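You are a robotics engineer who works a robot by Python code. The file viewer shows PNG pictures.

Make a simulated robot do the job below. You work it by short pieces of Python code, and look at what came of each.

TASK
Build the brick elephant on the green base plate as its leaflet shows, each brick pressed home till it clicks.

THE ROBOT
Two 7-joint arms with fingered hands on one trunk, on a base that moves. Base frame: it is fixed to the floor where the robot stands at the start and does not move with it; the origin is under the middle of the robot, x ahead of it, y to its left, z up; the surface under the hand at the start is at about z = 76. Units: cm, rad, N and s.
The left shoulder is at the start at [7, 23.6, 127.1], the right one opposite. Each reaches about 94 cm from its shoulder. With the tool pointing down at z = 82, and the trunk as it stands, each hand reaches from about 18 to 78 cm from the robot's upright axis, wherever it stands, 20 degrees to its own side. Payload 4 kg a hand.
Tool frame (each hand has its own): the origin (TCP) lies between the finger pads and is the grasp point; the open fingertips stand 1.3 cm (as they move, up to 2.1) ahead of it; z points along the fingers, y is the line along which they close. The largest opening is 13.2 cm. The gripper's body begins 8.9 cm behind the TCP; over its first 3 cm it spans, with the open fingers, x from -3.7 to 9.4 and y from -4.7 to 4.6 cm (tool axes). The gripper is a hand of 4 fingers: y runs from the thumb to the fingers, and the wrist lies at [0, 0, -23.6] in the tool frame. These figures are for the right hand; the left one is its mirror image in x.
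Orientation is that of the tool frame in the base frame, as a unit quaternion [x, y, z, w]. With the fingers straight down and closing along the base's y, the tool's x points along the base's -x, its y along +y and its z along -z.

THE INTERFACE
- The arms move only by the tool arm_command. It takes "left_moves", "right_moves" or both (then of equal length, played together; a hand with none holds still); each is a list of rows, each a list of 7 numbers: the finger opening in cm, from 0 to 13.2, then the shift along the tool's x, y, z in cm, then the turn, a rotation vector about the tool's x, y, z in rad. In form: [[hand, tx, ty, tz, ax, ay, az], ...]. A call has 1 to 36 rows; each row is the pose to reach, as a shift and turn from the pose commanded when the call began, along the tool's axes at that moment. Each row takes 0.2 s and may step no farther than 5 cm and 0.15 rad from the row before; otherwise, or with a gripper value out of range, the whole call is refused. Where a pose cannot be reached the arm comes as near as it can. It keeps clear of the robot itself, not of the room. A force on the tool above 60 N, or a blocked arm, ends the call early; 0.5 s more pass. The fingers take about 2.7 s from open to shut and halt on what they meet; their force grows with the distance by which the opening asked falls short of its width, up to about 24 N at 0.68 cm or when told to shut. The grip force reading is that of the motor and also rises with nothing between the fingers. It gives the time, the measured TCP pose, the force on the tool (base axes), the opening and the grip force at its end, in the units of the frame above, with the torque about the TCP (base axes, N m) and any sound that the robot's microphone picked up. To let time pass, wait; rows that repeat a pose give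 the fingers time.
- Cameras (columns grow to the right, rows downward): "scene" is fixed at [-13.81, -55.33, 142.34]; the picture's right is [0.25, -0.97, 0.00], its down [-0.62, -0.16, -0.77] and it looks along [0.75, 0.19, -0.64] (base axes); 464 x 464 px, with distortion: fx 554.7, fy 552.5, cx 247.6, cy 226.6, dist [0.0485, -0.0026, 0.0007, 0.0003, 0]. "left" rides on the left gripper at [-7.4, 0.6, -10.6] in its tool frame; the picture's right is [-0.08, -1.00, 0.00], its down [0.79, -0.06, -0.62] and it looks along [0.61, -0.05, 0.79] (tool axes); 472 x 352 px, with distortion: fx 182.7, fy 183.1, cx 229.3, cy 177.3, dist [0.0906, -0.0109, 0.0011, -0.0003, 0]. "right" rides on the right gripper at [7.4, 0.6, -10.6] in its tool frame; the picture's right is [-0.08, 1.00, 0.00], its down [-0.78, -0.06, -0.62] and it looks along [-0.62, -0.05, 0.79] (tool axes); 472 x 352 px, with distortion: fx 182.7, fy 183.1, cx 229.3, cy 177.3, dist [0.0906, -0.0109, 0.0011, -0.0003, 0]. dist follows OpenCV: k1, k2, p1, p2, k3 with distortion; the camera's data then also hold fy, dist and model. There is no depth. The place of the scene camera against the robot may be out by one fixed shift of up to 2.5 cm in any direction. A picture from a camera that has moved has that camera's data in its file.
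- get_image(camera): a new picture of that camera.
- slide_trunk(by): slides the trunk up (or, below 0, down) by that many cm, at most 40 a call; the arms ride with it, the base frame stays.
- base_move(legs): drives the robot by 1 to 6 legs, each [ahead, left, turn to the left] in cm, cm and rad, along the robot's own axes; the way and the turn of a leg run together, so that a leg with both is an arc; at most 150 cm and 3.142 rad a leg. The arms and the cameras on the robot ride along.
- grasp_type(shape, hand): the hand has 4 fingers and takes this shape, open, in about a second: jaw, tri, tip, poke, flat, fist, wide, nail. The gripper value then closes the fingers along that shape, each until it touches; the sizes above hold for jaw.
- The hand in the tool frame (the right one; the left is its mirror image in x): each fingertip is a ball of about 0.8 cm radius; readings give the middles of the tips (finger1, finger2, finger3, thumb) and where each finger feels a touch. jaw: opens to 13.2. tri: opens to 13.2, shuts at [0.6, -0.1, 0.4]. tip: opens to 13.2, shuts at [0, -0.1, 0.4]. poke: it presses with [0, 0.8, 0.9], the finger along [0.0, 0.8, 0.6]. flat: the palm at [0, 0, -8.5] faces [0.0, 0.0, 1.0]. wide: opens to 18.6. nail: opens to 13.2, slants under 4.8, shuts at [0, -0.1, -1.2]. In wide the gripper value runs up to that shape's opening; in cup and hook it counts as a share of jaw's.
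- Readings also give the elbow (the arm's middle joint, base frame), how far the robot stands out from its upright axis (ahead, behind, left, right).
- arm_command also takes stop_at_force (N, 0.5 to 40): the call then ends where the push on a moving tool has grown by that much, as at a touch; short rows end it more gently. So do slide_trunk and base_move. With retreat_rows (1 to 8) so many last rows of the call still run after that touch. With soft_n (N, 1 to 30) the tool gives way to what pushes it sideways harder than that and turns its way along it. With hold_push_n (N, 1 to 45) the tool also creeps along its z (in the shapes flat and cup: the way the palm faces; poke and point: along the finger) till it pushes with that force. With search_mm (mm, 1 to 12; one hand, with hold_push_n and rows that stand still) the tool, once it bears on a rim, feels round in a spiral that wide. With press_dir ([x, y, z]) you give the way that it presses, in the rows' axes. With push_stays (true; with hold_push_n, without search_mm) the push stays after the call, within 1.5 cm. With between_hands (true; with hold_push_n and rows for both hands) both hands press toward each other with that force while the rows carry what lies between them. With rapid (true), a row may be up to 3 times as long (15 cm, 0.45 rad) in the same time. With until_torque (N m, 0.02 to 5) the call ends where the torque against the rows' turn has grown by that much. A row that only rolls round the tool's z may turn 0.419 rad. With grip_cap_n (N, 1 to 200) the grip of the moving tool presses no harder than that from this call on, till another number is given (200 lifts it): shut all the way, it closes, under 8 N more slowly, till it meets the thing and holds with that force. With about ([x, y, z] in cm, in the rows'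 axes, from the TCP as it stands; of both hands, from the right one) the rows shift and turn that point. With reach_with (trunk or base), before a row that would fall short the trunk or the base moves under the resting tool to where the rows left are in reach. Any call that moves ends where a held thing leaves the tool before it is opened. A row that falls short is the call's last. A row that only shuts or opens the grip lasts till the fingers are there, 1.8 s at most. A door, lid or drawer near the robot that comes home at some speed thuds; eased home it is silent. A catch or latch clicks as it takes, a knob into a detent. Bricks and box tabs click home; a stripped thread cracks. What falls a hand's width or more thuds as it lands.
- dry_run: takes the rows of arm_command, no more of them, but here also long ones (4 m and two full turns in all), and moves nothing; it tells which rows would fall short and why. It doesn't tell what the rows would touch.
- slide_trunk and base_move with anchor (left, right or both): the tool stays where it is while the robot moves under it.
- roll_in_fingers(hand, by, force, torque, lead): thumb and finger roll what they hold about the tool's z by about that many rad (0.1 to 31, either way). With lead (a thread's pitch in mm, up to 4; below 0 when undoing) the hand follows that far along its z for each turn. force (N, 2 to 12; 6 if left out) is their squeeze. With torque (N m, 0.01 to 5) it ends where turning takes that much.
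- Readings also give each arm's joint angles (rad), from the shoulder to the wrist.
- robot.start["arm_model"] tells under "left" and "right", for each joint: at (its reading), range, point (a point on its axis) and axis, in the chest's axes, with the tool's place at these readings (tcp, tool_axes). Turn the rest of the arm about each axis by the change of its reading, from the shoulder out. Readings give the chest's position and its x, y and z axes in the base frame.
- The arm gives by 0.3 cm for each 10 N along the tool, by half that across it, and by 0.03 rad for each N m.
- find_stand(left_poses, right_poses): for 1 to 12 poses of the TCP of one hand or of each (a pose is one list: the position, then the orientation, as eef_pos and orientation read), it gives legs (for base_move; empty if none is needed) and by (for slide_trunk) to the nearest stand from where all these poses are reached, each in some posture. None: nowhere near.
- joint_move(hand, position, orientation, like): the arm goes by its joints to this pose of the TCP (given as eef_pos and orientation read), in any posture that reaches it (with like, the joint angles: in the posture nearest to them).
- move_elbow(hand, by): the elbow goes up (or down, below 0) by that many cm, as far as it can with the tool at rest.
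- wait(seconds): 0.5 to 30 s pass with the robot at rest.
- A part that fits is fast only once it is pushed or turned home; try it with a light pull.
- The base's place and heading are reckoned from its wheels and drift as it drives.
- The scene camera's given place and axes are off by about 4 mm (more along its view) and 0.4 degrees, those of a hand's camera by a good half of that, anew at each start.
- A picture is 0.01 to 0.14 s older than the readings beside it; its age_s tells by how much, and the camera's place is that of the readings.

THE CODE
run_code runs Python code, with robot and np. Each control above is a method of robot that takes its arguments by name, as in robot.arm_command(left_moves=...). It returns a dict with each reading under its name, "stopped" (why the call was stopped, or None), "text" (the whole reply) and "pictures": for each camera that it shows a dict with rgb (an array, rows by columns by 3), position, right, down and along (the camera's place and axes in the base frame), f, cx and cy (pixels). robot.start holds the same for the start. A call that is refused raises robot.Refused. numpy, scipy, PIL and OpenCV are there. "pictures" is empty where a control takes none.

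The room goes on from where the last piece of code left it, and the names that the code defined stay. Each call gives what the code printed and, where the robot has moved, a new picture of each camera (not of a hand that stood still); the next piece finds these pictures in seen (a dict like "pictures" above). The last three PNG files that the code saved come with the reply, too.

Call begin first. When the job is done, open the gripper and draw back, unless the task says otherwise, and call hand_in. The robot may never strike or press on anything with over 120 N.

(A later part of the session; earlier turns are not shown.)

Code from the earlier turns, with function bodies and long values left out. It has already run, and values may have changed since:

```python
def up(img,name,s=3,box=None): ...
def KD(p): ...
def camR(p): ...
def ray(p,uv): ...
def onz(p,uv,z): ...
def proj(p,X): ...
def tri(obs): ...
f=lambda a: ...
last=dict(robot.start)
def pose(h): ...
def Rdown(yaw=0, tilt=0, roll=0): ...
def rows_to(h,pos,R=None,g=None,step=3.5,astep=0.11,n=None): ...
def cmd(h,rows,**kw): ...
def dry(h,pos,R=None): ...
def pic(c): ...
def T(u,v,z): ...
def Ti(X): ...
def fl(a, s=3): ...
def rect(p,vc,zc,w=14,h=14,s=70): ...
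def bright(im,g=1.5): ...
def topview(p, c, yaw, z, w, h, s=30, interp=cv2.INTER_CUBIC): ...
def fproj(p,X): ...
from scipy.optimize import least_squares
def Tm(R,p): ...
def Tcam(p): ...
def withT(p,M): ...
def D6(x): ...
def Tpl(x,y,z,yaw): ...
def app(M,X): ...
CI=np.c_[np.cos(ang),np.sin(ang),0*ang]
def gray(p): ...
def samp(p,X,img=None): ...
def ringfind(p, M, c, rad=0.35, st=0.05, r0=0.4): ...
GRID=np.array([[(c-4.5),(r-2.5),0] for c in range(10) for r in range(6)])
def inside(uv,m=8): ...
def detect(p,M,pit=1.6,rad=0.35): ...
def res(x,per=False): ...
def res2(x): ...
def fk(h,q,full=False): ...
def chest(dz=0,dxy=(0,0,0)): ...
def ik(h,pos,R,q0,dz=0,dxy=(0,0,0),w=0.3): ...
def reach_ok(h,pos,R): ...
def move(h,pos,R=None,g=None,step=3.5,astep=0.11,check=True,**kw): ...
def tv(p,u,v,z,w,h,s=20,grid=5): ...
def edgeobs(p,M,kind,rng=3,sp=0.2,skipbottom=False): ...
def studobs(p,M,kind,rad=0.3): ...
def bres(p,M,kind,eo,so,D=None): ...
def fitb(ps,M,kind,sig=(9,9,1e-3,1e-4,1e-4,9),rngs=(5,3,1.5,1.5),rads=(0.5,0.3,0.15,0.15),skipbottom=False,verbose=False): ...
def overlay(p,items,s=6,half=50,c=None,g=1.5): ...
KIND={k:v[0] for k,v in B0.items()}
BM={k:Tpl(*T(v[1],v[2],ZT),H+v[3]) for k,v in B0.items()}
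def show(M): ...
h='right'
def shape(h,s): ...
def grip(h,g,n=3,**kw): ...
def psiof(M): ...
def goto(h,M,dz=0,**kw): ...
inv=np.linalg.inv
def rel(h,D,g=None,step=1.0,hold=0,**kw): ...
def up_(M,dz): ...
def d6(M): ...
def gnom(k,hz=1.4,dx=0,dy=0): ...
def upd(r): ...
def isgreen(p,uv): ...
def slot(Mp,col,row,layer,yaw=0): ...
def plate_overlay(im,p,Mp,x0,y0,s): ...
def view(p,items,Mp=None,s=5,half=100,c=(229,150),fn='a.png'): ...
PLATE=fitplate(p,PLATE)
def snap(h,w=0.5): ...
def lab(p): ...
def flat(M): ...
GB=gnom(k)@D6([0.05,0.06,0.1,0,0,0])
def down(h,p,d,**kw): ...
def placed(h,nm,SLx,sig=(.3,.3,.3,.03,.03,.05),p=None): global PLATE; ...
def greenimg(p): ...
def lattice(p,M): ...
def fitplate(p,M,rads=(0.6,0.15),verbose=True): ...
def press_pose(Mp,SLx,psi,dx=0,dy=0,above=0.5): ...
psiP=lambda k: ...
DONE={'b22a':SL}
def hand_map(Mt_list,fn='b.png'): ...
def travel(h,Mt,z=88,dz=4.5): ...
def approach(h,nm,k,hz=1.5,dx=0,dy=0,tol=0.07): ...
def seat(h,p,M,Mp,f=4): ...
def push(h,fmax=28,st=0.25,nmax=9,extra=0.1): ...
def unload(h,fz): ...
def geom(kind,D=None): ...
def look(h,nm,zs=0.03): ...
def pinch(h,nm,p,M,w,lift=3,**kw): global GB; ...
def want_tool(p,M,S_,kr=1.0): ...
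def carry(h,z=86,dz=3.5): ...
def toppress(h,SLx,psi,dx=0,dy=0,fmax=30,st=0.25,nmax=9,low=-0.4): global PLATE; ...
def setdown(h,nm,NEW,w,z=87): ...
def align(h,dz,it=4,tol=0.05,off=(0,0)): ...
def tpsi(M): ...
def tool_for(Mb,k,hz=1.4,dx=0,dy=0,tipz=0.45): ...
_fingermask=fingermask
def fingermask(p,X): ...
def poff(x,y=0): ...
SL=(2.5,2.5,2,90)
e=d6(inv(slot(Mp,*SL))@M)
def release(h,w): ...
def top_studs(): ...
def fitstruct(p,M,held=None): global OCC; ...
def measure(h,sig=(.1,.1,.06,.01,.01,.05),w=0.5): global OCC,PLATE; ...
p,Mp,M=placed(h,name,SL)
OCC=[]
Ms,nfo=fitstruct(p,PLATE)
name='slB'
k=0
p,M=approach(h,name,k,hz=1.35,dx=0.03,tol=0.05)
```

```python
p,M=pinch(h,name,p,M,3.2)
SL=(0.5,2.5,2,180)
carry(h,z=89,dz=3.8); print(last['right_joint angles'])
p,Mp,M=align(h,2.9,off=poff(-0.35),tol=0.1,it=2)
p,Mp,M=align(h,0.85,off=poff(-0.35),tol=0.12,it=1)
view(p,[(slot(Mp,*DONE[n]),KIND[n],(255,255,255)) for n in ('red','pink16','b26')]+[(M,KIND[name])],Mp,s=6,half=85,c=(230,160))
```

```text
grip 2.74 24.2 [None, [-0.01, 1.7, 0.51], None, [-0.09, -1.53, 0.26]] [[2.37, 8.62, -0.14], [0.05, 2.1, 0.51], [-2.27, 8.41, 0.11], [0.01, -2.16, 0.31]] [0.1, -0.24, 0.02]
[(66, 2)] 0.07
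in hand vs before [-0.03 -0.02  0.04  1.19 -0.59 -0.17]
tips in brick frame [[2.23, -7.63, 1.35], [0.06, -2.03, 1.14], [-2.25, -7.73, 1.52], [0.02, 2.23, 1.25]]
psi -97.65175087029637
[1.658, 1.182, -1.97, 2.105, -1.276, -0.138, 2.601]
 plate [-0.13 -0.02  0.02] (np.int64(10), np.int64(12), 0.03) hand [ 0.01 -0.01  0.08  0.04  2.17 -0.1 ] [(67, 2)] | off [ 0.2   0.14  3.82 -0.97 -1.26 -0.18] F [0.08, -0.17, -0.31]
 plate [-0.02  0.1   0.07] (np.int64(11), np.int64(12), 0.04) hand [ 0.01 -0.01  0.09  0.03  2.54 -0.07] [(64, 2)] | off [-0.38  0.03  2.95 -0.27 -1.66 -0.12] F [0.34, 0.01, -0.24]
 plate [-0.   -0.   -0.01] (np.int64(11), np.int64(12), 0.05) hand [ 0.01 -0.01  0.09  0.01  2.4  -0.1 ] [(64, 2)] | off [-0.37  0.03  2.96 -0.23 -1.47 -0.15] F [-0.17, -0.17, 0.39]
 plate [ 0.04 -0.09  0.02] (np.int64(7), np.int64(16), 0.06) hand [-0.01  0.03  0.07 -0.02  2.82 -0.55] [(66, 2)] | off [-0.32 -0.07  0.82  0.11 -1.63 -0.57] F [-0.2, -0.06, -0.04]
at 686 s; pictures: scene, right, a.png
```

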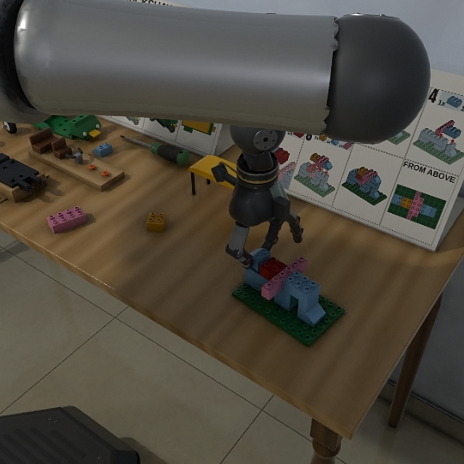

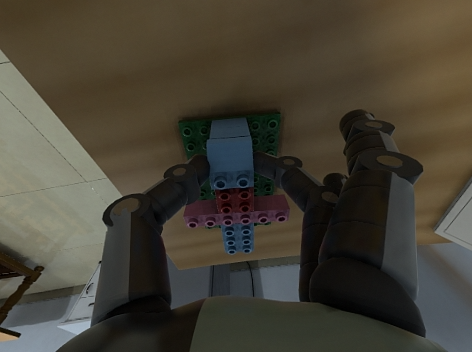

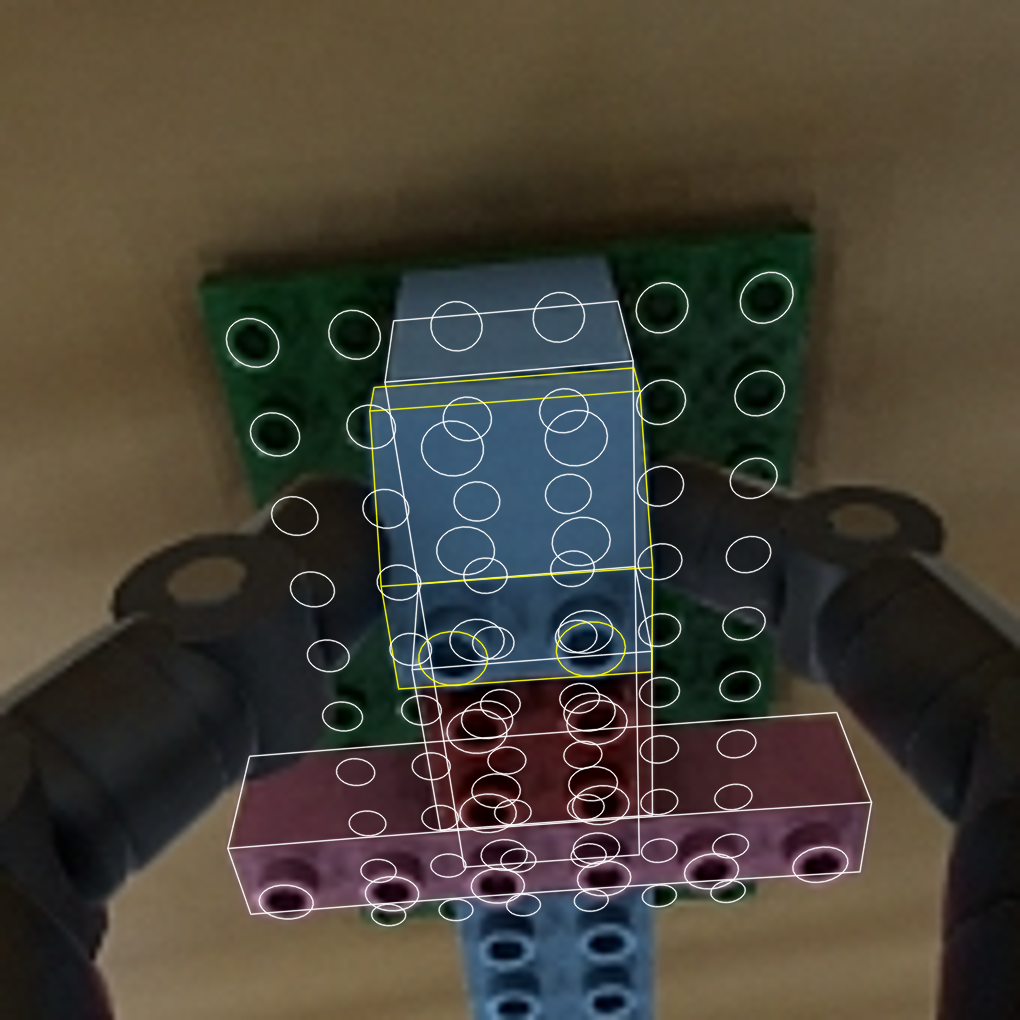

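```python
p,Mp,M=align(h,0.72,off=poff(0.0),tol=0.045,it=5)
p,Mp,M=seat(h,p,M,Mp,f=4)
e=d6(inv(slot(Mp,*SL))@M)
if e[2]<0.40:
    ck,tot,fz=push(h,15,st=0.15,nmax=10); print(ck)
    p,Mp,M=measure(h,sig=(.2,.2,.2,.05,.05,.05))
view(p,[(M,KIND[name])],None,s=6,half=85,c=(230,160))
```

```text
plate [ 0.   -0.   -0.01] (np.int64(7), np.int64(16), 0.06) hand [-0.03  0.04  0.04  0.    2.85 -0.44] [(67, 2)] | off [-0.3  -0.07  0.81  0.11 -1.64 -0.45] F [0.05, -0.23, -0.17]
 plate [-0.09  0.02 -0.03] (np.int64(7), np.int64(14), 0.05) hand [-0.02  0.05  0.02  0.2   2.23 -0.38] [(65, 2)] | off [ 0.01 -0.06  0.67 -0.16 -1.74  0.12] F [0.09, 0.44, 0.05]
 plate [ 0.05 -0.02 -0.12] (np.int64(7), np.int64(14), 0.03) hand [-0.02  0.05  0.    0.14  1.96 -0.26] [(62, 2)] | off [ 0.    0.04  0.67  0.25 -1.2   0.3 ] F [0.24, -0.05, 0.29]
   >> stopped in row 8 (right hand): the force on the tool changed by as much as was asked; the commanded pose now lies on the row's line, as far along as the tool got
STOPPED: stopped in row 8 (right hand): the force on the tool changed by as much as was asked; the commanded pose now lies on the row's line, as far along as the tool got
[0.3, -0.5, 1.4] [None, [0.03, 1.6, 0.51], None, [-0.02, -1.57, 0.29]]
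 plate [0.02 0.04 0.24] (np.int64(7), np.int64(16), 0.07) hand [-0.04  0.06  0.01  0.24  2.34 -0.35] [(61, 2)] | off [ 0.05 -0.03  0.32  0.09 -1.48 -0.15] F [0.15, -0.88, 1.65]
   [0.37, -1.08, 4.19] [51.12, -42.84, 82.3] [0.0, 0.04, 0.01] [[0.05, 2.1, 0.51], [0.02, -2.16, 0.29]] 2.63
   [-0.55, -0.16, 6.62] [51.12, -42.87, 82.27] [0.0, 0.03, -0.01] [[0.05, 2.1, 0.51], [0.02, -2.16, 0.29]] 2.63
   [-0.99, -0.98, 9.1] [51.13, -42.72, 82.31] [-0.02, 0.06, -0.01] [[-0.01, 2.15, 0.41], [0.02, -2.16, 0.29]] 2.7
   [-1.72, 0.17, 8.61] [51.1, -42.83, 82.12] [-0.04, 0.0, 0.02] [[-0.01, 2.15, 0.41], [0.02, -2.16, 0.29]] 2.78
   [-1.68, -0.31, 9.78] [51.1, -42.83, 82.07] [-0.01, 0.03, -0.02] [[-0.01, 2.15, 0.41], [0.02, -2.16, 0.29]] 2.79
   >> heard: click
   [-1.9, -0.38, 12.14] [51.0, -42.79, 81.91] [0.01, 0.03, 0.0] [[-0.01, 2.15, 0.41], [-0.11, -2.17, 0.2]] 2.8
True
 plate [-0.08  0.16  0.04] (np.int64(8), np.int64(16), 0.03) hand [ 0.05  0.01  0.22  0.3   1.   -0.21] [(67, 2)] | off [-0.05  0.    0.08  0.1  -0.12  0.03] F [-1.47, -0.52, 12.61]
at 697 s; pictures: scene, right, a.png
```

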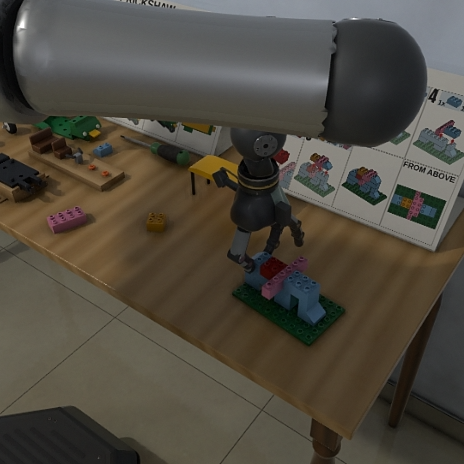

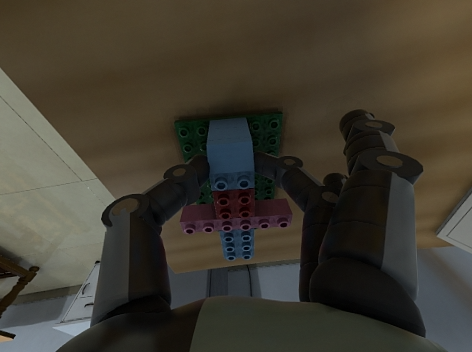

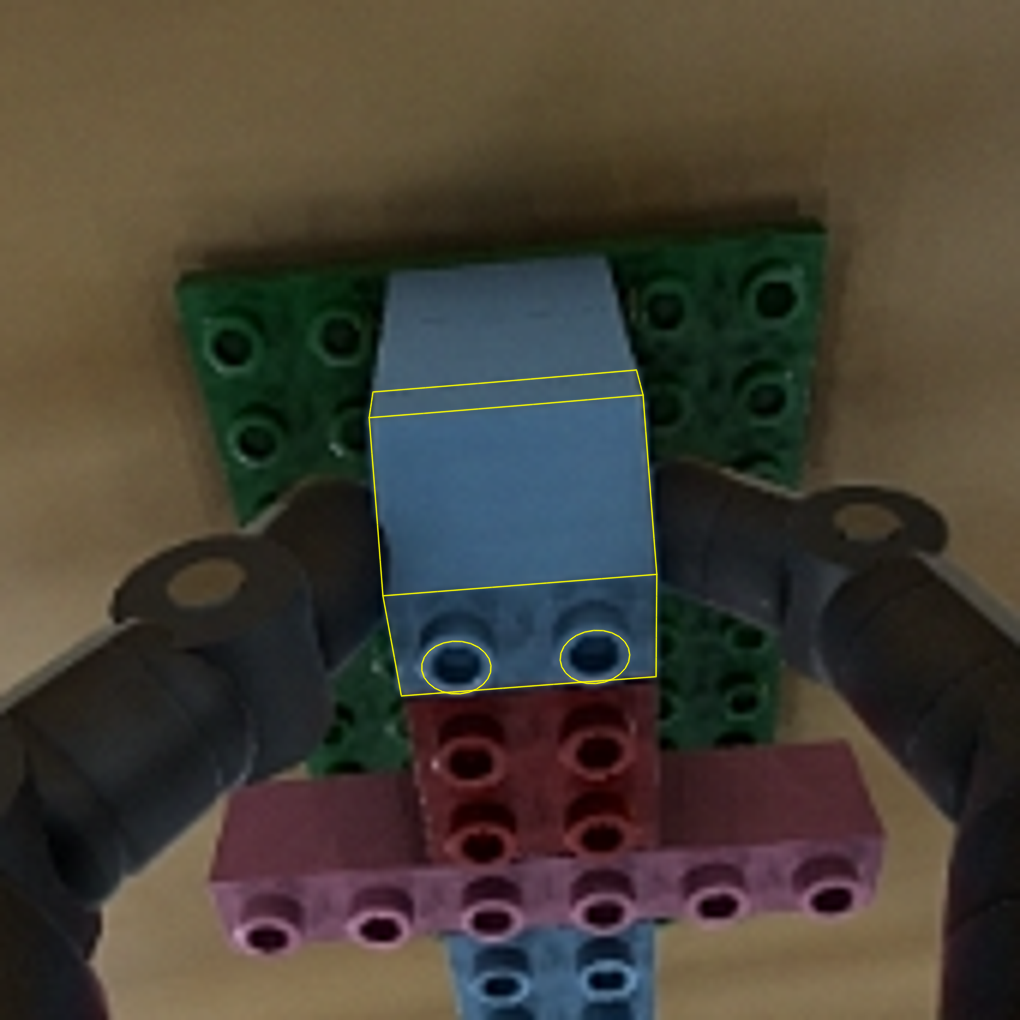

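```python
release(h,3.2); DONE[name]=SL
p=snap(h); Mp,nfo=fitstruct(p,PLATE); print(nfo,d6(inv(PLATE)@Mp)); PLATE=flat(Mp)
view(p,[(slot(Mp,*DONE[n]),KIND[n],(255,255,255)) for n in ('slB','red','pink16','b23')],None,s=6,half=85,c=(230,150),fn='b.png')
name='yel';k=3
BM[name][:3,3]+=T(0.05,0.3,0)
grip(h,5.2,2)
travel(h,tool_for(BM[name],k,1.45),z=89)
p,M=approach(h,name,k,hz=1.45,tol=0.07)
view(p,[(M,KIND[name])],s=6,half=80,c=(230,150))
```

```text
[-2.11, -1.01, 15.04]
unloaded [0.05, 0.35, 0.31]
(np.int64(12), np.int64(18), 0.07) [ 0.18 -0.02 -0.11 -0.06 -0.07  0.25]
yel [64.83  2.34 75.89 30.43 -0.    0.  ] [(56, 4)] 0.08
yel [64.8   2.3  75.89 30.06 -0.    0.  ] [(37, 4)] 0.09
  err [-0.02  0.03 -0.01  0.16 -0.15  0.29] [-0.2, -0.11, 0.22]
at 718 s; pictures: scene, right, b.png, a.png
```

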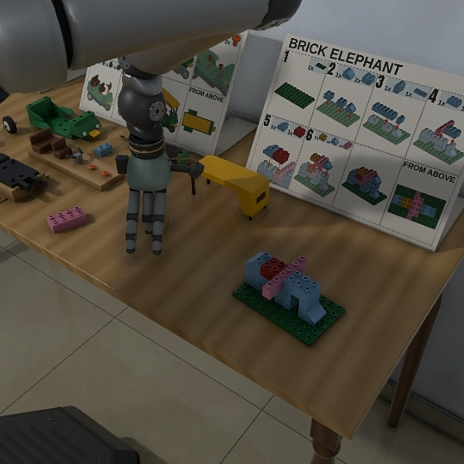

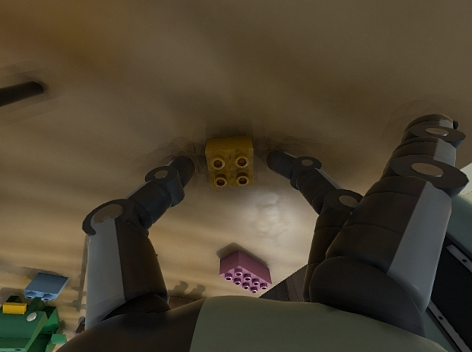

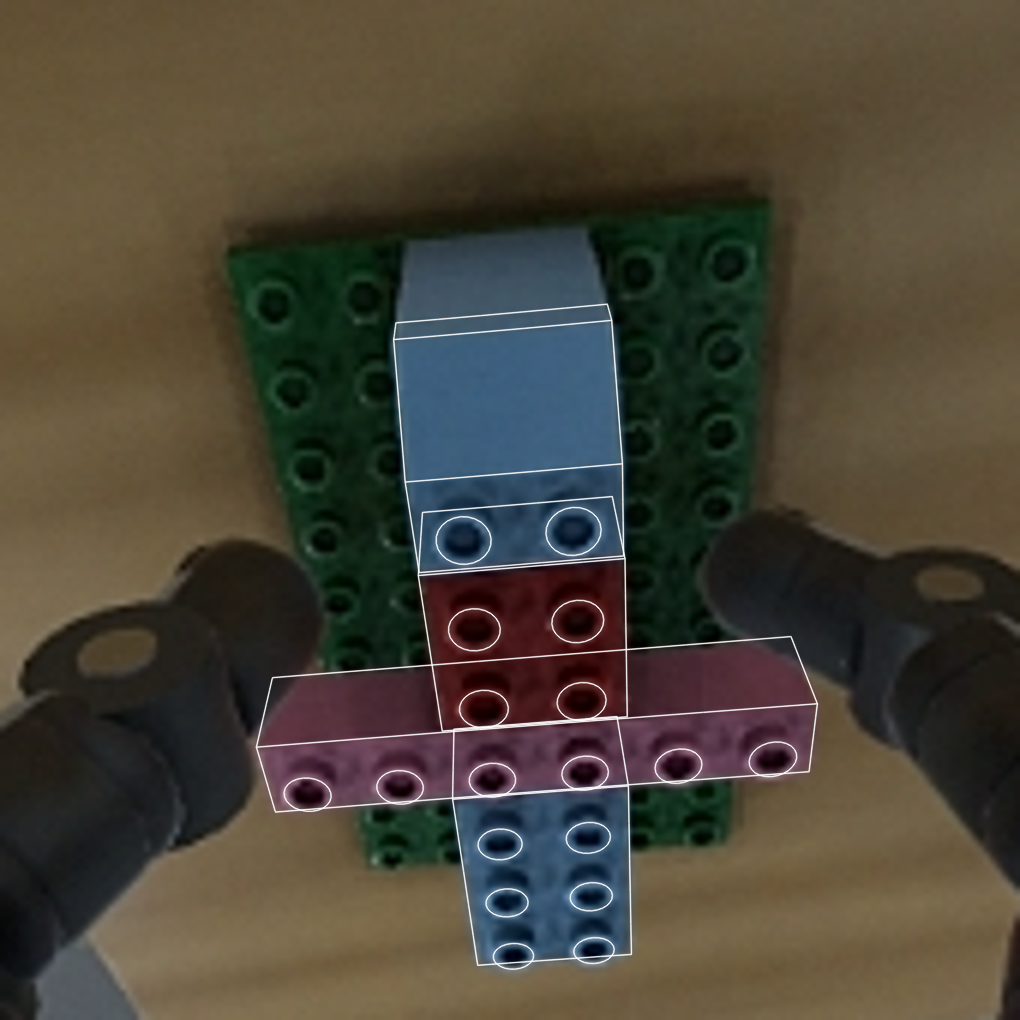

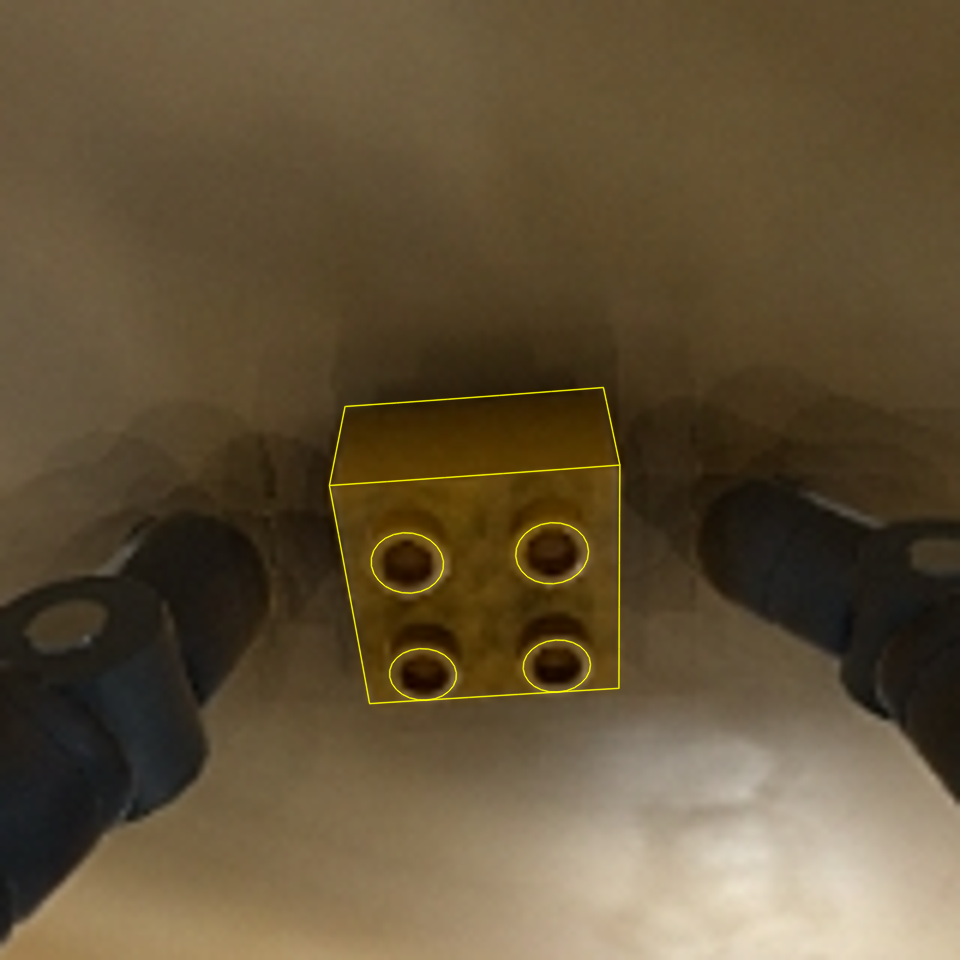

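```python
p,M=pinch(h,name,p,M,3.2)
SL=(2.5,2.5,3,90)
carry(h,z=90,dz=3)
p,Mp,M=align(h,0.75,off=poff(0.0),tol=0.045,it=6)
p,Mp,M=seat(h,p,M,Mp,f=4)
e=d6(inv(slot(Mp,*SL))@M)
if e[2]<0.36:
    ck,tot,fz=push(h,15,st=0.15,nmax=10); print(ck)
    p,Mp,M=measure(h,sig=(.2,.2,.2,.05,.05,.05))
view(p,[(M,KIND[name])],None,s=6,half=85,c=(230,150))
```

```text
grip 2.68 23.7 [None, [0.01, 1.62, 0.53], None, [-0.04, -1.63, 0.3]] [[2.29, 8.39, 0.12], [0.02, 2.05, 0.47], [-2.35, 8.49, 0.13], [-0.04, -2.2, 0.27]] [0.2, 0.19, -0.15]
[(53, 4)] 0.07
in hand vs before [ 0.08  0.1  -0.01 -0.17 -1.03  0.28]
tips in brick frame [[-8.11, -2.37, 1.78], [-2.08, -0.14, 1.47], [-7.82, 2.07, 1.67], [2.18, -0.08, 1.59]]
psi 82.76073609284606
 plate [-0.03 -0.12 -0.04] (np.int64(9), np.int64(14), 0.04) hand [ 0.   -0.02  0.01  0.07  0.3   0.2 ] [(53, 4)] | off [-0.26  0.19  2.98  0.85  0.24 -0.  ] F [-0.13, -0.07, 0.28]
 plate [-0.04  0.15 -0.08] (np.int64(9), np.int64(12), 0.04) hand [ 0.01 -0.01  0.01 -0.01  0.26  0.16] [(53, 4)] | off [ 0.07  0.1   0.69  0.22 -0.19  0.09] F [-0.2, -0.26, -0.39]
 plate [ 0.05 -0.1   0.02] (np.int64(8), np.int64(12), 0.03) hand [ 0.01 -0.01  0.01  0.07  0.22  0.14] [(53, 4)] | off [-0.02  0.01  0.73 -0.18 -0.06  0.04] F [0.1, 0.1, 0.14]
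   >> stopped in row 9 (right hand): the force on the tool changed by as much as was asked; the commanded pose now lies on the row's line, as far along as the tool got
STOPPED: stopped in row 9 (right hand): the force on the tool changed by as much as was asked; the commanded pose now lies on the row's line, as far along as the tool got
[0.4, 0.4, 1.5] [None, [-0.01, 1.45, 0.51], None, [-0.03, -1.61, 0.29]]
 plate [0.05 0.04 0.18] (np.int64(8), np.int64(12), 0.1) hand [ 0.01 -0.01  0.   -0.07  0.1   0.32] [(53, 4)] | off [-0.1   0.03  0.2  -0.03 -0.23  0.14] F [-0.23, 0.28, 0.49]
   [-1.24, 0.34, 4.5] [49.42, -45.91, 84.47] [0.02, 0.01, 0.01] [[0.02, 2.05, 0.47], [-0.04, -2.2, 0.27]] 2.68
   [-0.53, -1.15, 6.73] [49.62, -45.9, 84.43] [0.01, 0.05, -0.01] [[0.02, 2.05, 0.47], [-0.04, -2.2, 0.27]] 2.68
   [-0.96, -1.11, 10.28] [49.63, -45.9, 84.38] [0.0, 0.03, 0.01] [[0.02, 2.05, 0.47], [-0.04, -2.2, 0.27]] 2.69
   [-0.85, -1.19, 10.63] [49.53, -45.75, 84.19] [-0.02, 0.04, 0.01] [[0.02, 2.05, 0.47], [-0.04, -2.2, 0.27]] 2.7
   [-1.2, -0.38, 9.62] [49.53, -45.72, 84.03] [0.01, 0.04, 0.01] [[0.02, 2.05, 0.47], [-0.04, -2.2, 0.27]] 2.7
   >> heard: click
   [-1.09, -2.36, 12.51] [49.5, -45.84, 84.03] [-0.01, 0.02, -0.02] [[0.02, 2.05, 0.47], [-0.04, -2.2, 0.27]] 2.7
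True
 plate [-0.17 -0.05  0.  ] (np.int64(8), np.int64(12), 0.1) hand [-0.01 -0.04  0.15 -0.26 -0.1  -0.08] [(53, 4)] | off [-0.07  0.04 -0.06  0.26 -0.37 -0.26] F [-1.21, -2.43, 12.54]
at 740 s; pictures: scene, right, a.png
```

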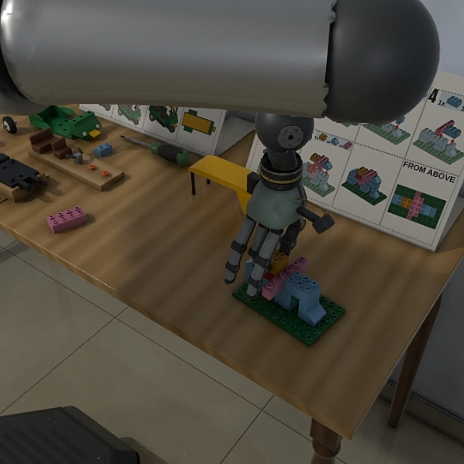

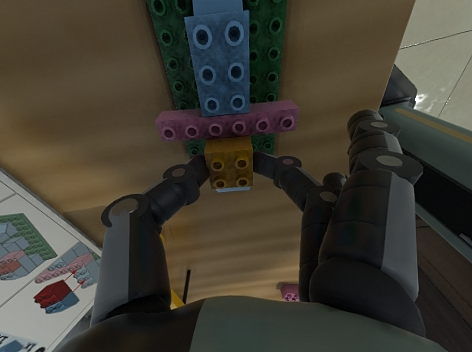

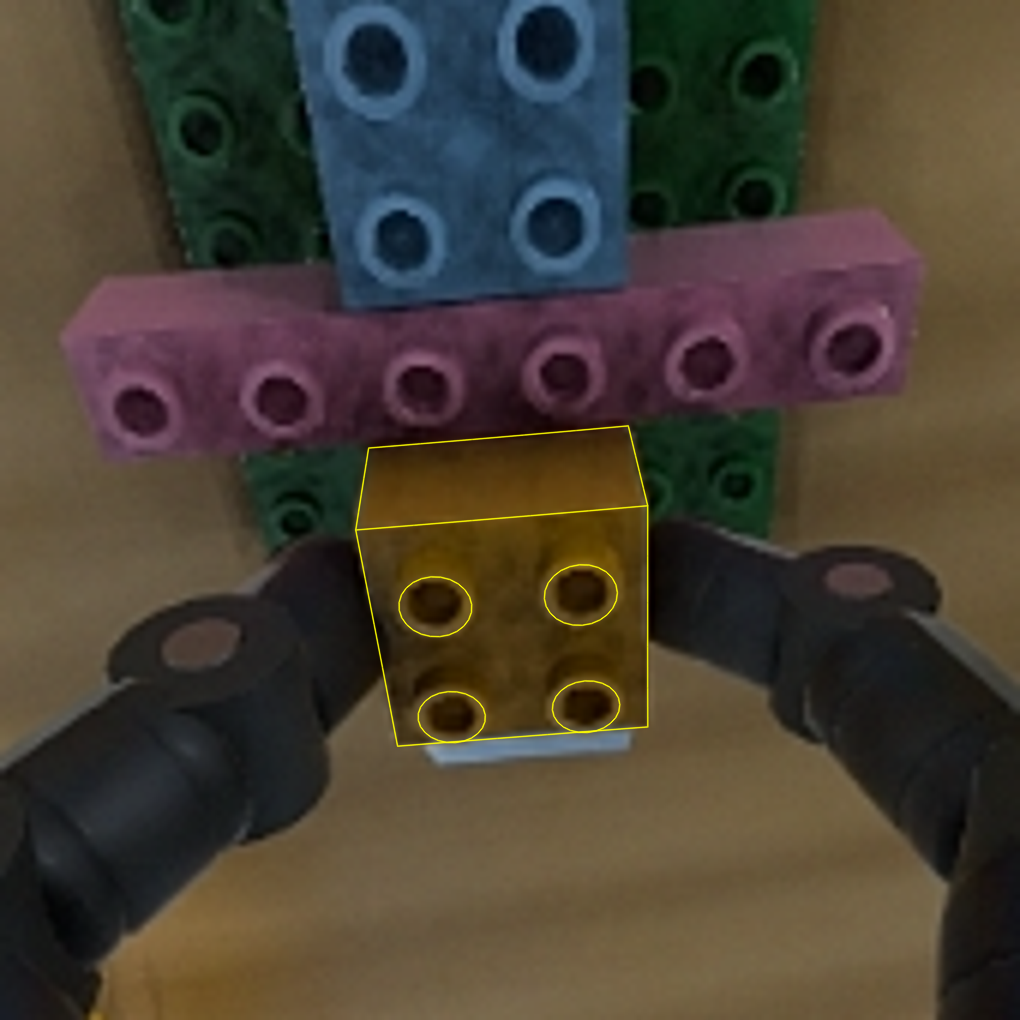

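```python
release(h,3.2); DONE[name]=SL
p=snap(h); Mp,nfo=fitstruct(p,PLATE); print(nfo,d6(inv(PLATE)@Mp)); PLATE=flat(Mp)
name='pink24';k=3
BM[name][:3,3]+=T(-0.1,0.3,0)
grip(h,8.4,3)
travel(h,tool_for(BM[name],k,1.6,dy=0.2),z=90)
p,M=approach(h,name,k,hz=1.6,dy=0.2,tol=0.06)
view(p,[(M,KIND[name])],s=5,half=100,c=(230,150))
```

```text
[-1.86, -2.09, 16.54]
unloaded [0.29, 0.61, 0.31]
(np.int64(10), np.int64(16), 0.03) [ 0.02 -0.03  0.05 -0.18  0.18 -0.2 ]
pink24 [ 55.78  16.69  75.87 -21.     0.     0.  ] [(117, 8)] 0.12
pink24 [ 55.7   16.64  75.93 -21.02   0.     0.  ] [(116, 8)] 0.11
  err [-0.08  0.13 -0.02 -0.09 -0.18  0.12] [0.19, -0.18, -0.27] 
pink24 [ 55.64  16.59  75.72 -20.83   0.     0.  ] [(116, 8)] 0.12
  err [ 0.07 -0.04  0.01  0.03  0.5  -0.54] [-0.1, 0.03, -0.53] 
pink24 [ 55.8   16.6   75.84 -21.03   0.     0.  ] [(115, 8)] 0.13
  err [-0.05 -0.02 -0.06 -0.1  -0.28  0.09] [0.03, -0.43, 0.13] 
pink24 [ 55.72  16.55  75.96 -21.11   0.     0.  ] [(120, 8)] 0.11
  err [-0.01 -0.01  0.01  0.34 -0.02  0.24] [0.28, 0.04, 0.13]
at 760 s; pictures: scene, right, a.png
```

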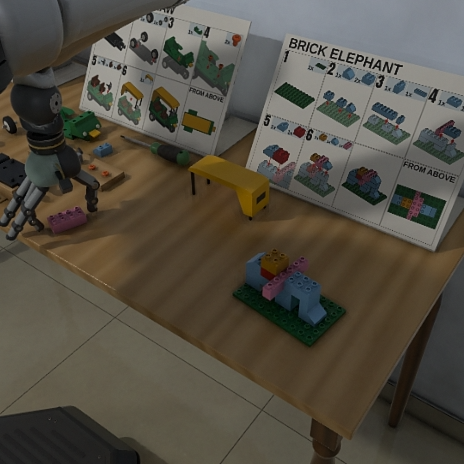

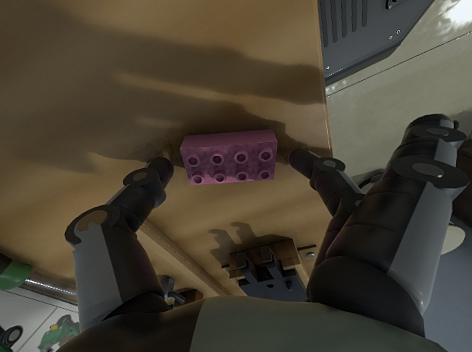

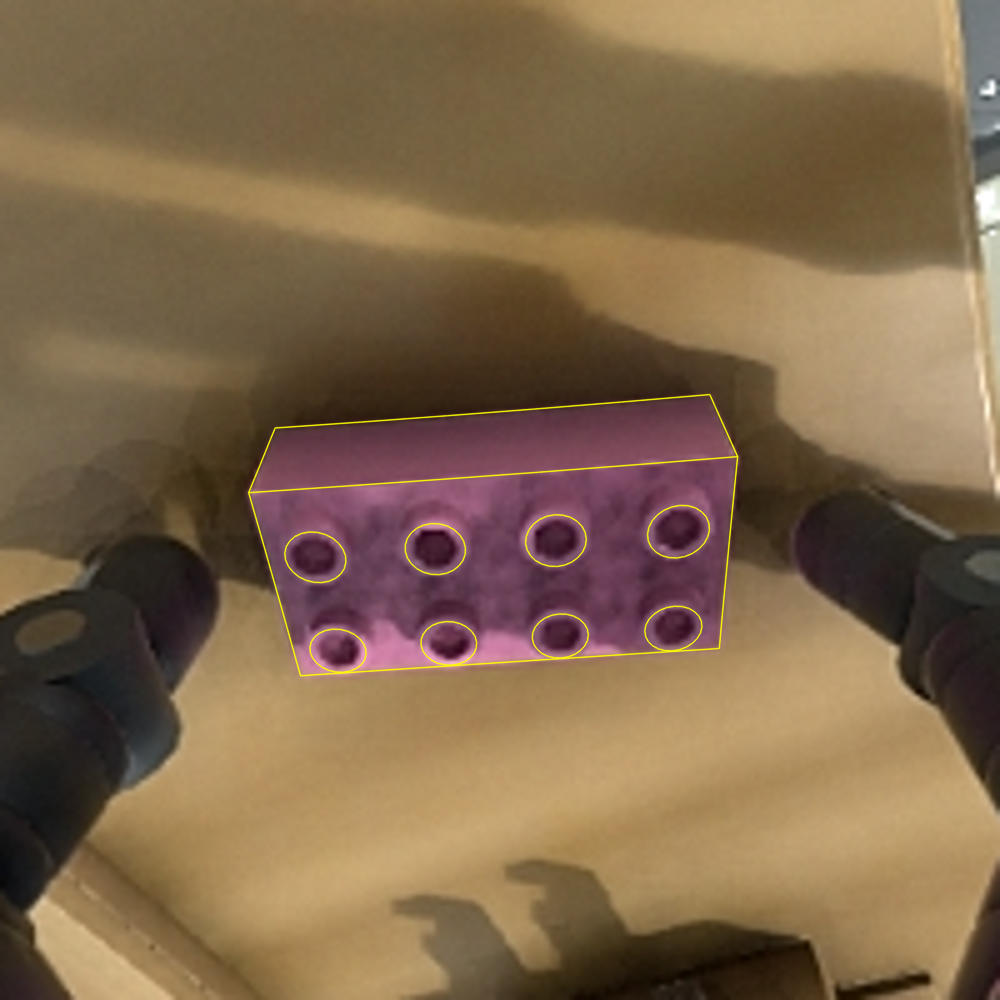

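```python
p,M=pinch(h,name,p,M,6.4)
SL=(4.5,2.5,3,90)
carry(h,z=91,dz=3.6)
p,Mp,M=align(h,2.9,off=poff(0.3),tol=0.1,it=2)
p,Mp,M=align(h,0.8,off=poff(0.3),tol=0.12,it=1)
p,Mp,M=align(h,0.7,off=poff(0.0),tol=0.045,it=6)
p,Mp,M=seat(h,p,M,Mp,f=4)
view(p,[(M,KIND[name])],None,s=5,half=100,c=(230,150))
```

```text
grip 5.68 21.0 [None, [-0.07, 3.2, 0.53], None, [-0.01, -3.21, 0.25]] [[2.31, 8.51, 0.08], [-0.02, 3.58, 0.48], [-2.35, 8.55, 0.16], [0.05, -3.83, 0.29]] [0.07, -0.02, 0.01]
[(106, 8)] 0.12
in hand vs before [-0.02  0.01  0.02  0.11  0.3   0.1 ]
tips in brick frame [[-7.79, -2.11, 1.63], [-3.58, 0.2, 1.56], [-8.16, 2.44, 1.81], [3.83, 0.15, 1.74]]
psi 82.77160711411733
 plate [0.14 0.09 0.03] (np.int64(16), np.int64(6), 0.06) hand [-0.    0.01  0.02 -0.08 -0.59  0.07] [(109, 8)] | off [-0.33  0.19  3.73  0.65 -0.41  0.2 ] F [0.14, -0.17, -0.02]
 plate [-0.11 -0.11 -0.01] (np.int64(18), np.int64(5), 0.05) hand [-0.    0.01  0.02 -0.03 -0.47  0.14] [(105, 8)] | off [ 0.3  -0.03  2.9   0.1   0.07  0.27] F [0.09, 0.05, -0.3]
 plate [0.   0.01 0.02] (np.int64(18), np.int64(4), 0.07) hand [-0.    0.01  0.02 -0.07 -0.43  0.14] [(106, 8)] | off [ 0.29 -0.02  2.92  0.03  0.04  0.25] F [-0.29, -0.4, -0.11]
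 plate [ 0.18 -0.09 -0.02] (np.int64(16), np.int64(8), 0.1) hand [-0.    0.01  0.01  0.13 -0.49  0.09] [(105, 8)] | off [ 0.33 -0.02  0.78  0.04  0.2  -0.23] F [-0.1, 0.02, -0.22]
 plate [-0.   -0.    0.01] (np.int64(16), np.int64(8), 0.13) hand [-0.    0.02  0.    0.11 -0.56  0.09] [(103, 8)] | off [ 0.33 -0.03  0.77  0.15  0.17 -0.24] F [0.16, 0.22, -0.22]
 plate [ 0.02  0.11 -0.03] (np.int64(16), np.int64(6), 0.09) hand [-0.    0.02  0.02  0.26 -0.49  0.08] [(107, 8)] | off [-0.08  0.04  0.72  0.    0.36  0.26] F [0.26, -0.28, -0.32]
 plate [-0.07  0.    0.03] (np.int64(16), np.int64(8), 0.03) hand [ 0.    0.01  0.02  0.07 -0.64  0.01] [(107, 8)] | off [ 0.03 -0.09  0.64  0.18  0.22 -0.37] F [-0.34, -0.1, -0.01]
 plate [ 0.1   0.01 -0.04] (np.int64(16), np.int64(6), 0.06) hand [-0.01  0.02  0.01  0.15 -0.41  0.14] [(107, 8)] | off [-0.03  0.08  0.73 -0.22  0.27  0.3 ] F [-0.08, 0.06, 0.0]
 plate [-0.04 -0.07 -0.  ] (np.int64(16), np.int64(6), 0.08) hand [-0.    0.01  0.02  0.04 -0.47  0.11] [(106, 8)] | off [ 0.02 -0.    0.75 -0.13  0.24  0.24] F [-0.13, 0.04, 0.06]
   >> stopped in row 8 (right hand): the force on the tool changed by as much as was asked; the commanded pose now lies on the row's line, as far along as the tool got
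STOPPED: stopped in row 8 (right hand): the force on the tool changed by as much as was asked; the commanded pose now lies on the row's line, as far along as the tool got
[0.6, 0.7, 0.1] [None, [-0.03, 3.16, 0.51], None, [0.04, -3.18, 0.28]]
 plate [-0.   -0.06  0.12] (np.int64(16), np.int64(8), 0.08) hand [ 0.01  0.01  0.03  0.21 -0.54  0.03] [(104, 8)] | off [-0.07  0.    0.28 -0.03  0.35  0.02] F [0.05, 0.11, 0.69]
at 783 s; pictures: scene, right, a.png
```

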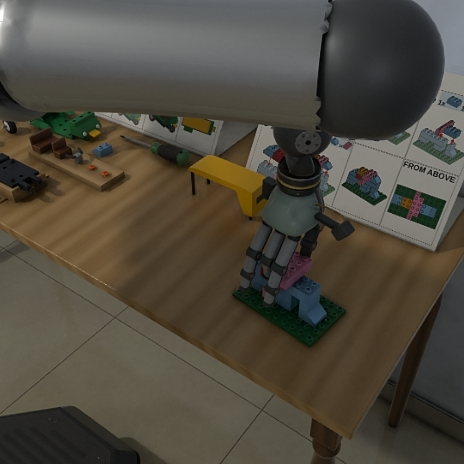

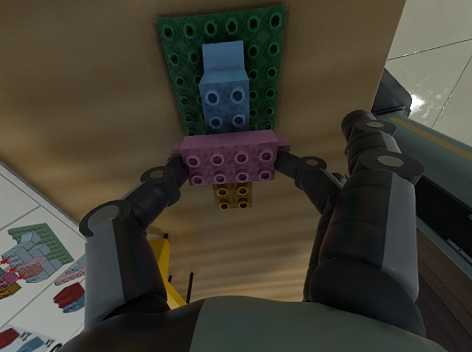

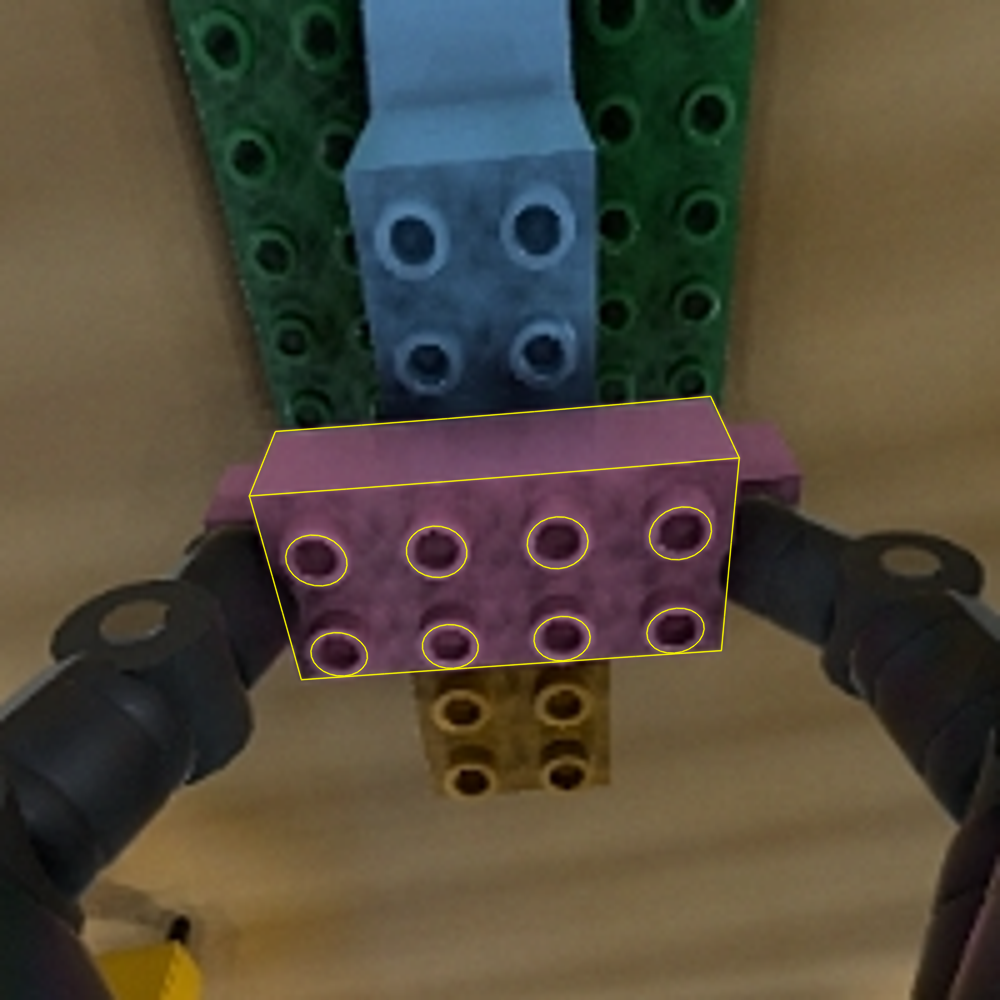

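```python
ck,tot,fz=push(h,19,st=0.15,nmax=12); print(ck,last['right_touch'])
p,Mp,M=measure(h,sig=(.2,.2,.2,.05,.05,.05))
```

```text
[0.6, -0.26, 3.65] [48.05, -48.61, 84.56] [0.03, 0.01, -0.03] [[-0.05, 3.74, 0.46], [0.05, -3.83, 0.29]] 5.75
   [0.73, -0.6, 6.04] [48.06, -48.61, 84.54] [0.0, 0.01, 0.02] [[-0.05, 3.74, 0.46], [0.05, -3.83, 0.29]] 5.75
   [-0.22, -0.94, 8.85] [48.06, -48.6, 84.52] [0.0, 0.0, 0.02] [[-0.05, 3.74, 0.46], [0.05, -3.83, 0.29]] 5.75
   [-1.12, -0.85, 13.47] [48.07, -48.54, 84.42] [0.02, 0.02, -0.01] [[-0.05, 3.74, 0.46], [0.05, -3.83, 0.29]] 5.75
   [-2.39, -0.95, 15.85] [48.08, -48.54, 84.39] [-0.03, 0.01, -0.01] [[-0.05, 3.74, 0.46], [0.01, -3.75, 0.29]] 5.78
   [-2.28, -0.6, 14.81] [48.03, -48.52, 84.3] [-0.02, 0.0, -0.02] [[-0.05, 3.74, 0.46], [0.01, -3.75, 0.29]] 5.78
   [-2.61, -1.42, 18.36] [48.06, -48.53, 84.27] [0.01, 0.0, -0.01] [[-0.05, 3.74, 0.46], [0.01, -3.75, 0.29]] 5.78
   [-2.58, -0.55, 21.26] [48.13, -48.47, 84.26] [-0.06, -0.09, -0.02] [[-0.05, 3.74, 0.46], [0.01, -3.75, 0.29]] 5.79
False [None, [-0.01, 3.22, 0.57], None, [-0.12, -3.3, 0.51]]
 plate [0.16 0.05 0.12] (np.int64(16), np.int64(8), 0.11) hand [-0.09 -0.05  0.2  -1.76 -0.6  -0.12] [(109, 8)] | off [-0.05  0.02  0.01  0.54 -1.65 -0.24] F [-2.26, -0.68, 20.85]
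at 790 s; pictures: scene, right
```

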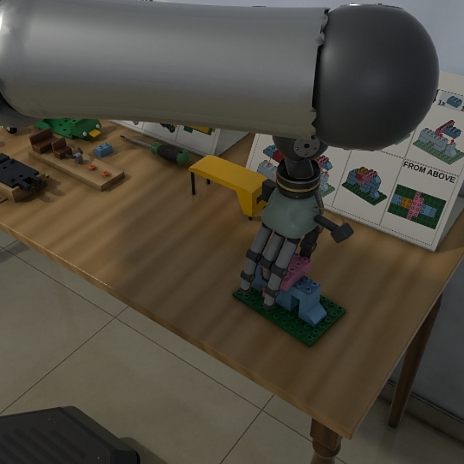

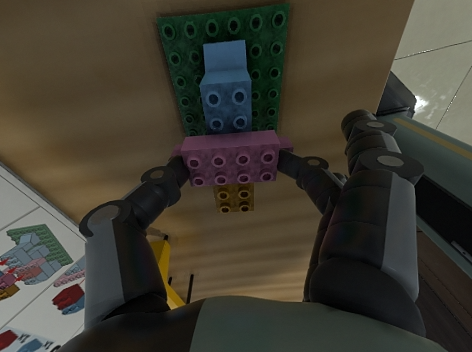

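```python
unload(h,20.8); print(last['right_touch'])
grip(h,7.6,4); rel(h,D6([0,0,-3.6,0,0,0]))
def fitplate(p,M,rads=None,verbose=True):
    M2,nfo=fitstruct(p,M)
    if nfo[2]>0.3 or nfo[0]+nfo[1]<8: raise RuntimeError('poor structure fit %s'%(nfo,))
    if verbose: print('plate moved',d6(inv(M)@M2),nfo)
    return M2
DONE[name]=SL
p,Mp,M=placed(h,name,SL)
view(p,[(M,KIND[name])],Mp,s=5,half=100,c=(230,130))
```

```text
unloaded [0.11, -0.3, 0.38]
[None, [0.03, 3.21, 0.56], None, [0.0, -3.11, 0.33]]
plate moved [-0.17  0.03 -0.11 -0.16 -0.06 -0.05] (np.int64(18), np.int64(16), 0.12)
pink24 off slot [ 0.02  0.03 -0.01  0.01 -0.55 -0.05] [(119, 8)] 0.09
at 797 s; pictures: scene, right, a.png
```

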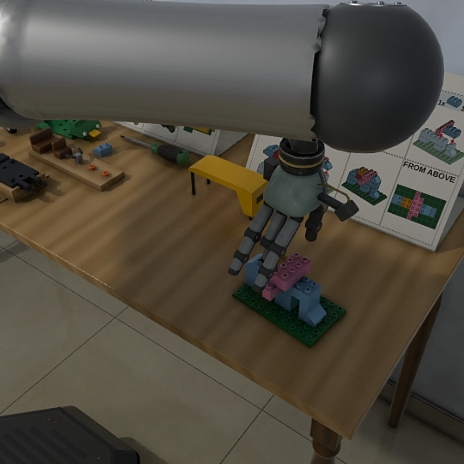

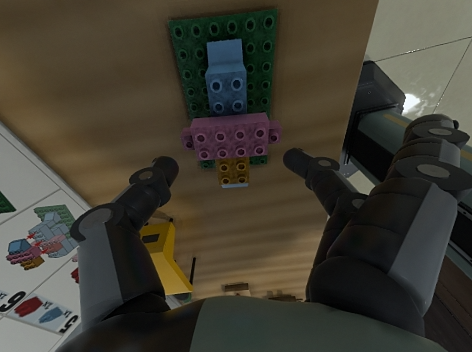

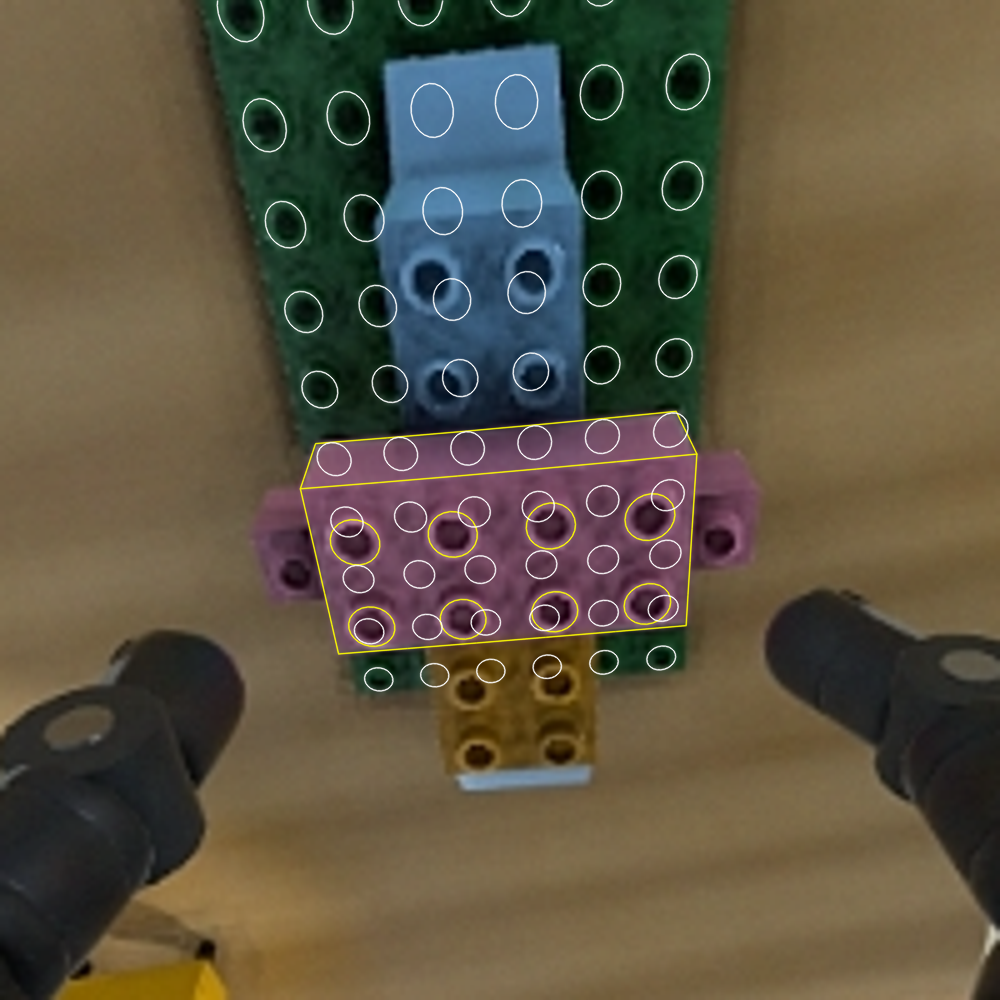

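```python
grip(h,0,6)
ck,fz=toppress(h,SL,psiP(0),dy=0,fmax=26,st=0.2); print(ck)
```

```text
plate moved [-0.    0.    0.03 -0.14  0.1  -0.02] (np.int64(16), np.int64(10), 0.1)
plate moved [ 0.14 -0.04  0.18 -0.21  0.08 -0.01] (np.int64(17), np.int64(10), 0.13)
 press err [ 0.03 -0.02  0.01 -0.02 -0.08 -0.43]
   >> stopped in row 6 (right hand): the force on the tool changed by as much as was asked; the commanded pose now lies on the row's line, as far along as the tool got
STOPPED: stopped in row 6 (right hand): the force on the tool changed by as much as was asked; the commanded pose now lies on the row's line, as far along as the tool got
[0.4, 0.8, -0.3] [47.85, -48.69, 86.24]
   [0.12, -0.55, 4.15] [47.9, -48.67, 86.19] [-0.04, -0.01, -0.02] [[-0.06, 0.4, 0.49], [0.08, -0.73, 0.3]] 0.01
   [-0.09, -1.24, 9.58] [47.92, -48.59, 86.09] [-0.11, -0.06, 0.02] [[-0.06, 0.4, 0.49], [0.0, -0.64, 0.2]] 0.01
   [-0.83, -1.33, 11.28] [47.96, -48.61, 86.05] [-0.09, -0.07, -0.04] [[-0.06, 0.4, 0.49], [0.0, -0.64, 0.2]] 0.01
   >> heard: click
   [-1.26, -2.38, 15.61] [48.02, -48.78, 85.88] [-0.08, -0.06, -0.02] [[0.0, 0.51, 0.49], [0.02, -0.53, 0.15]] 0.01
True
at 809 s; pictures: scene, right
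```

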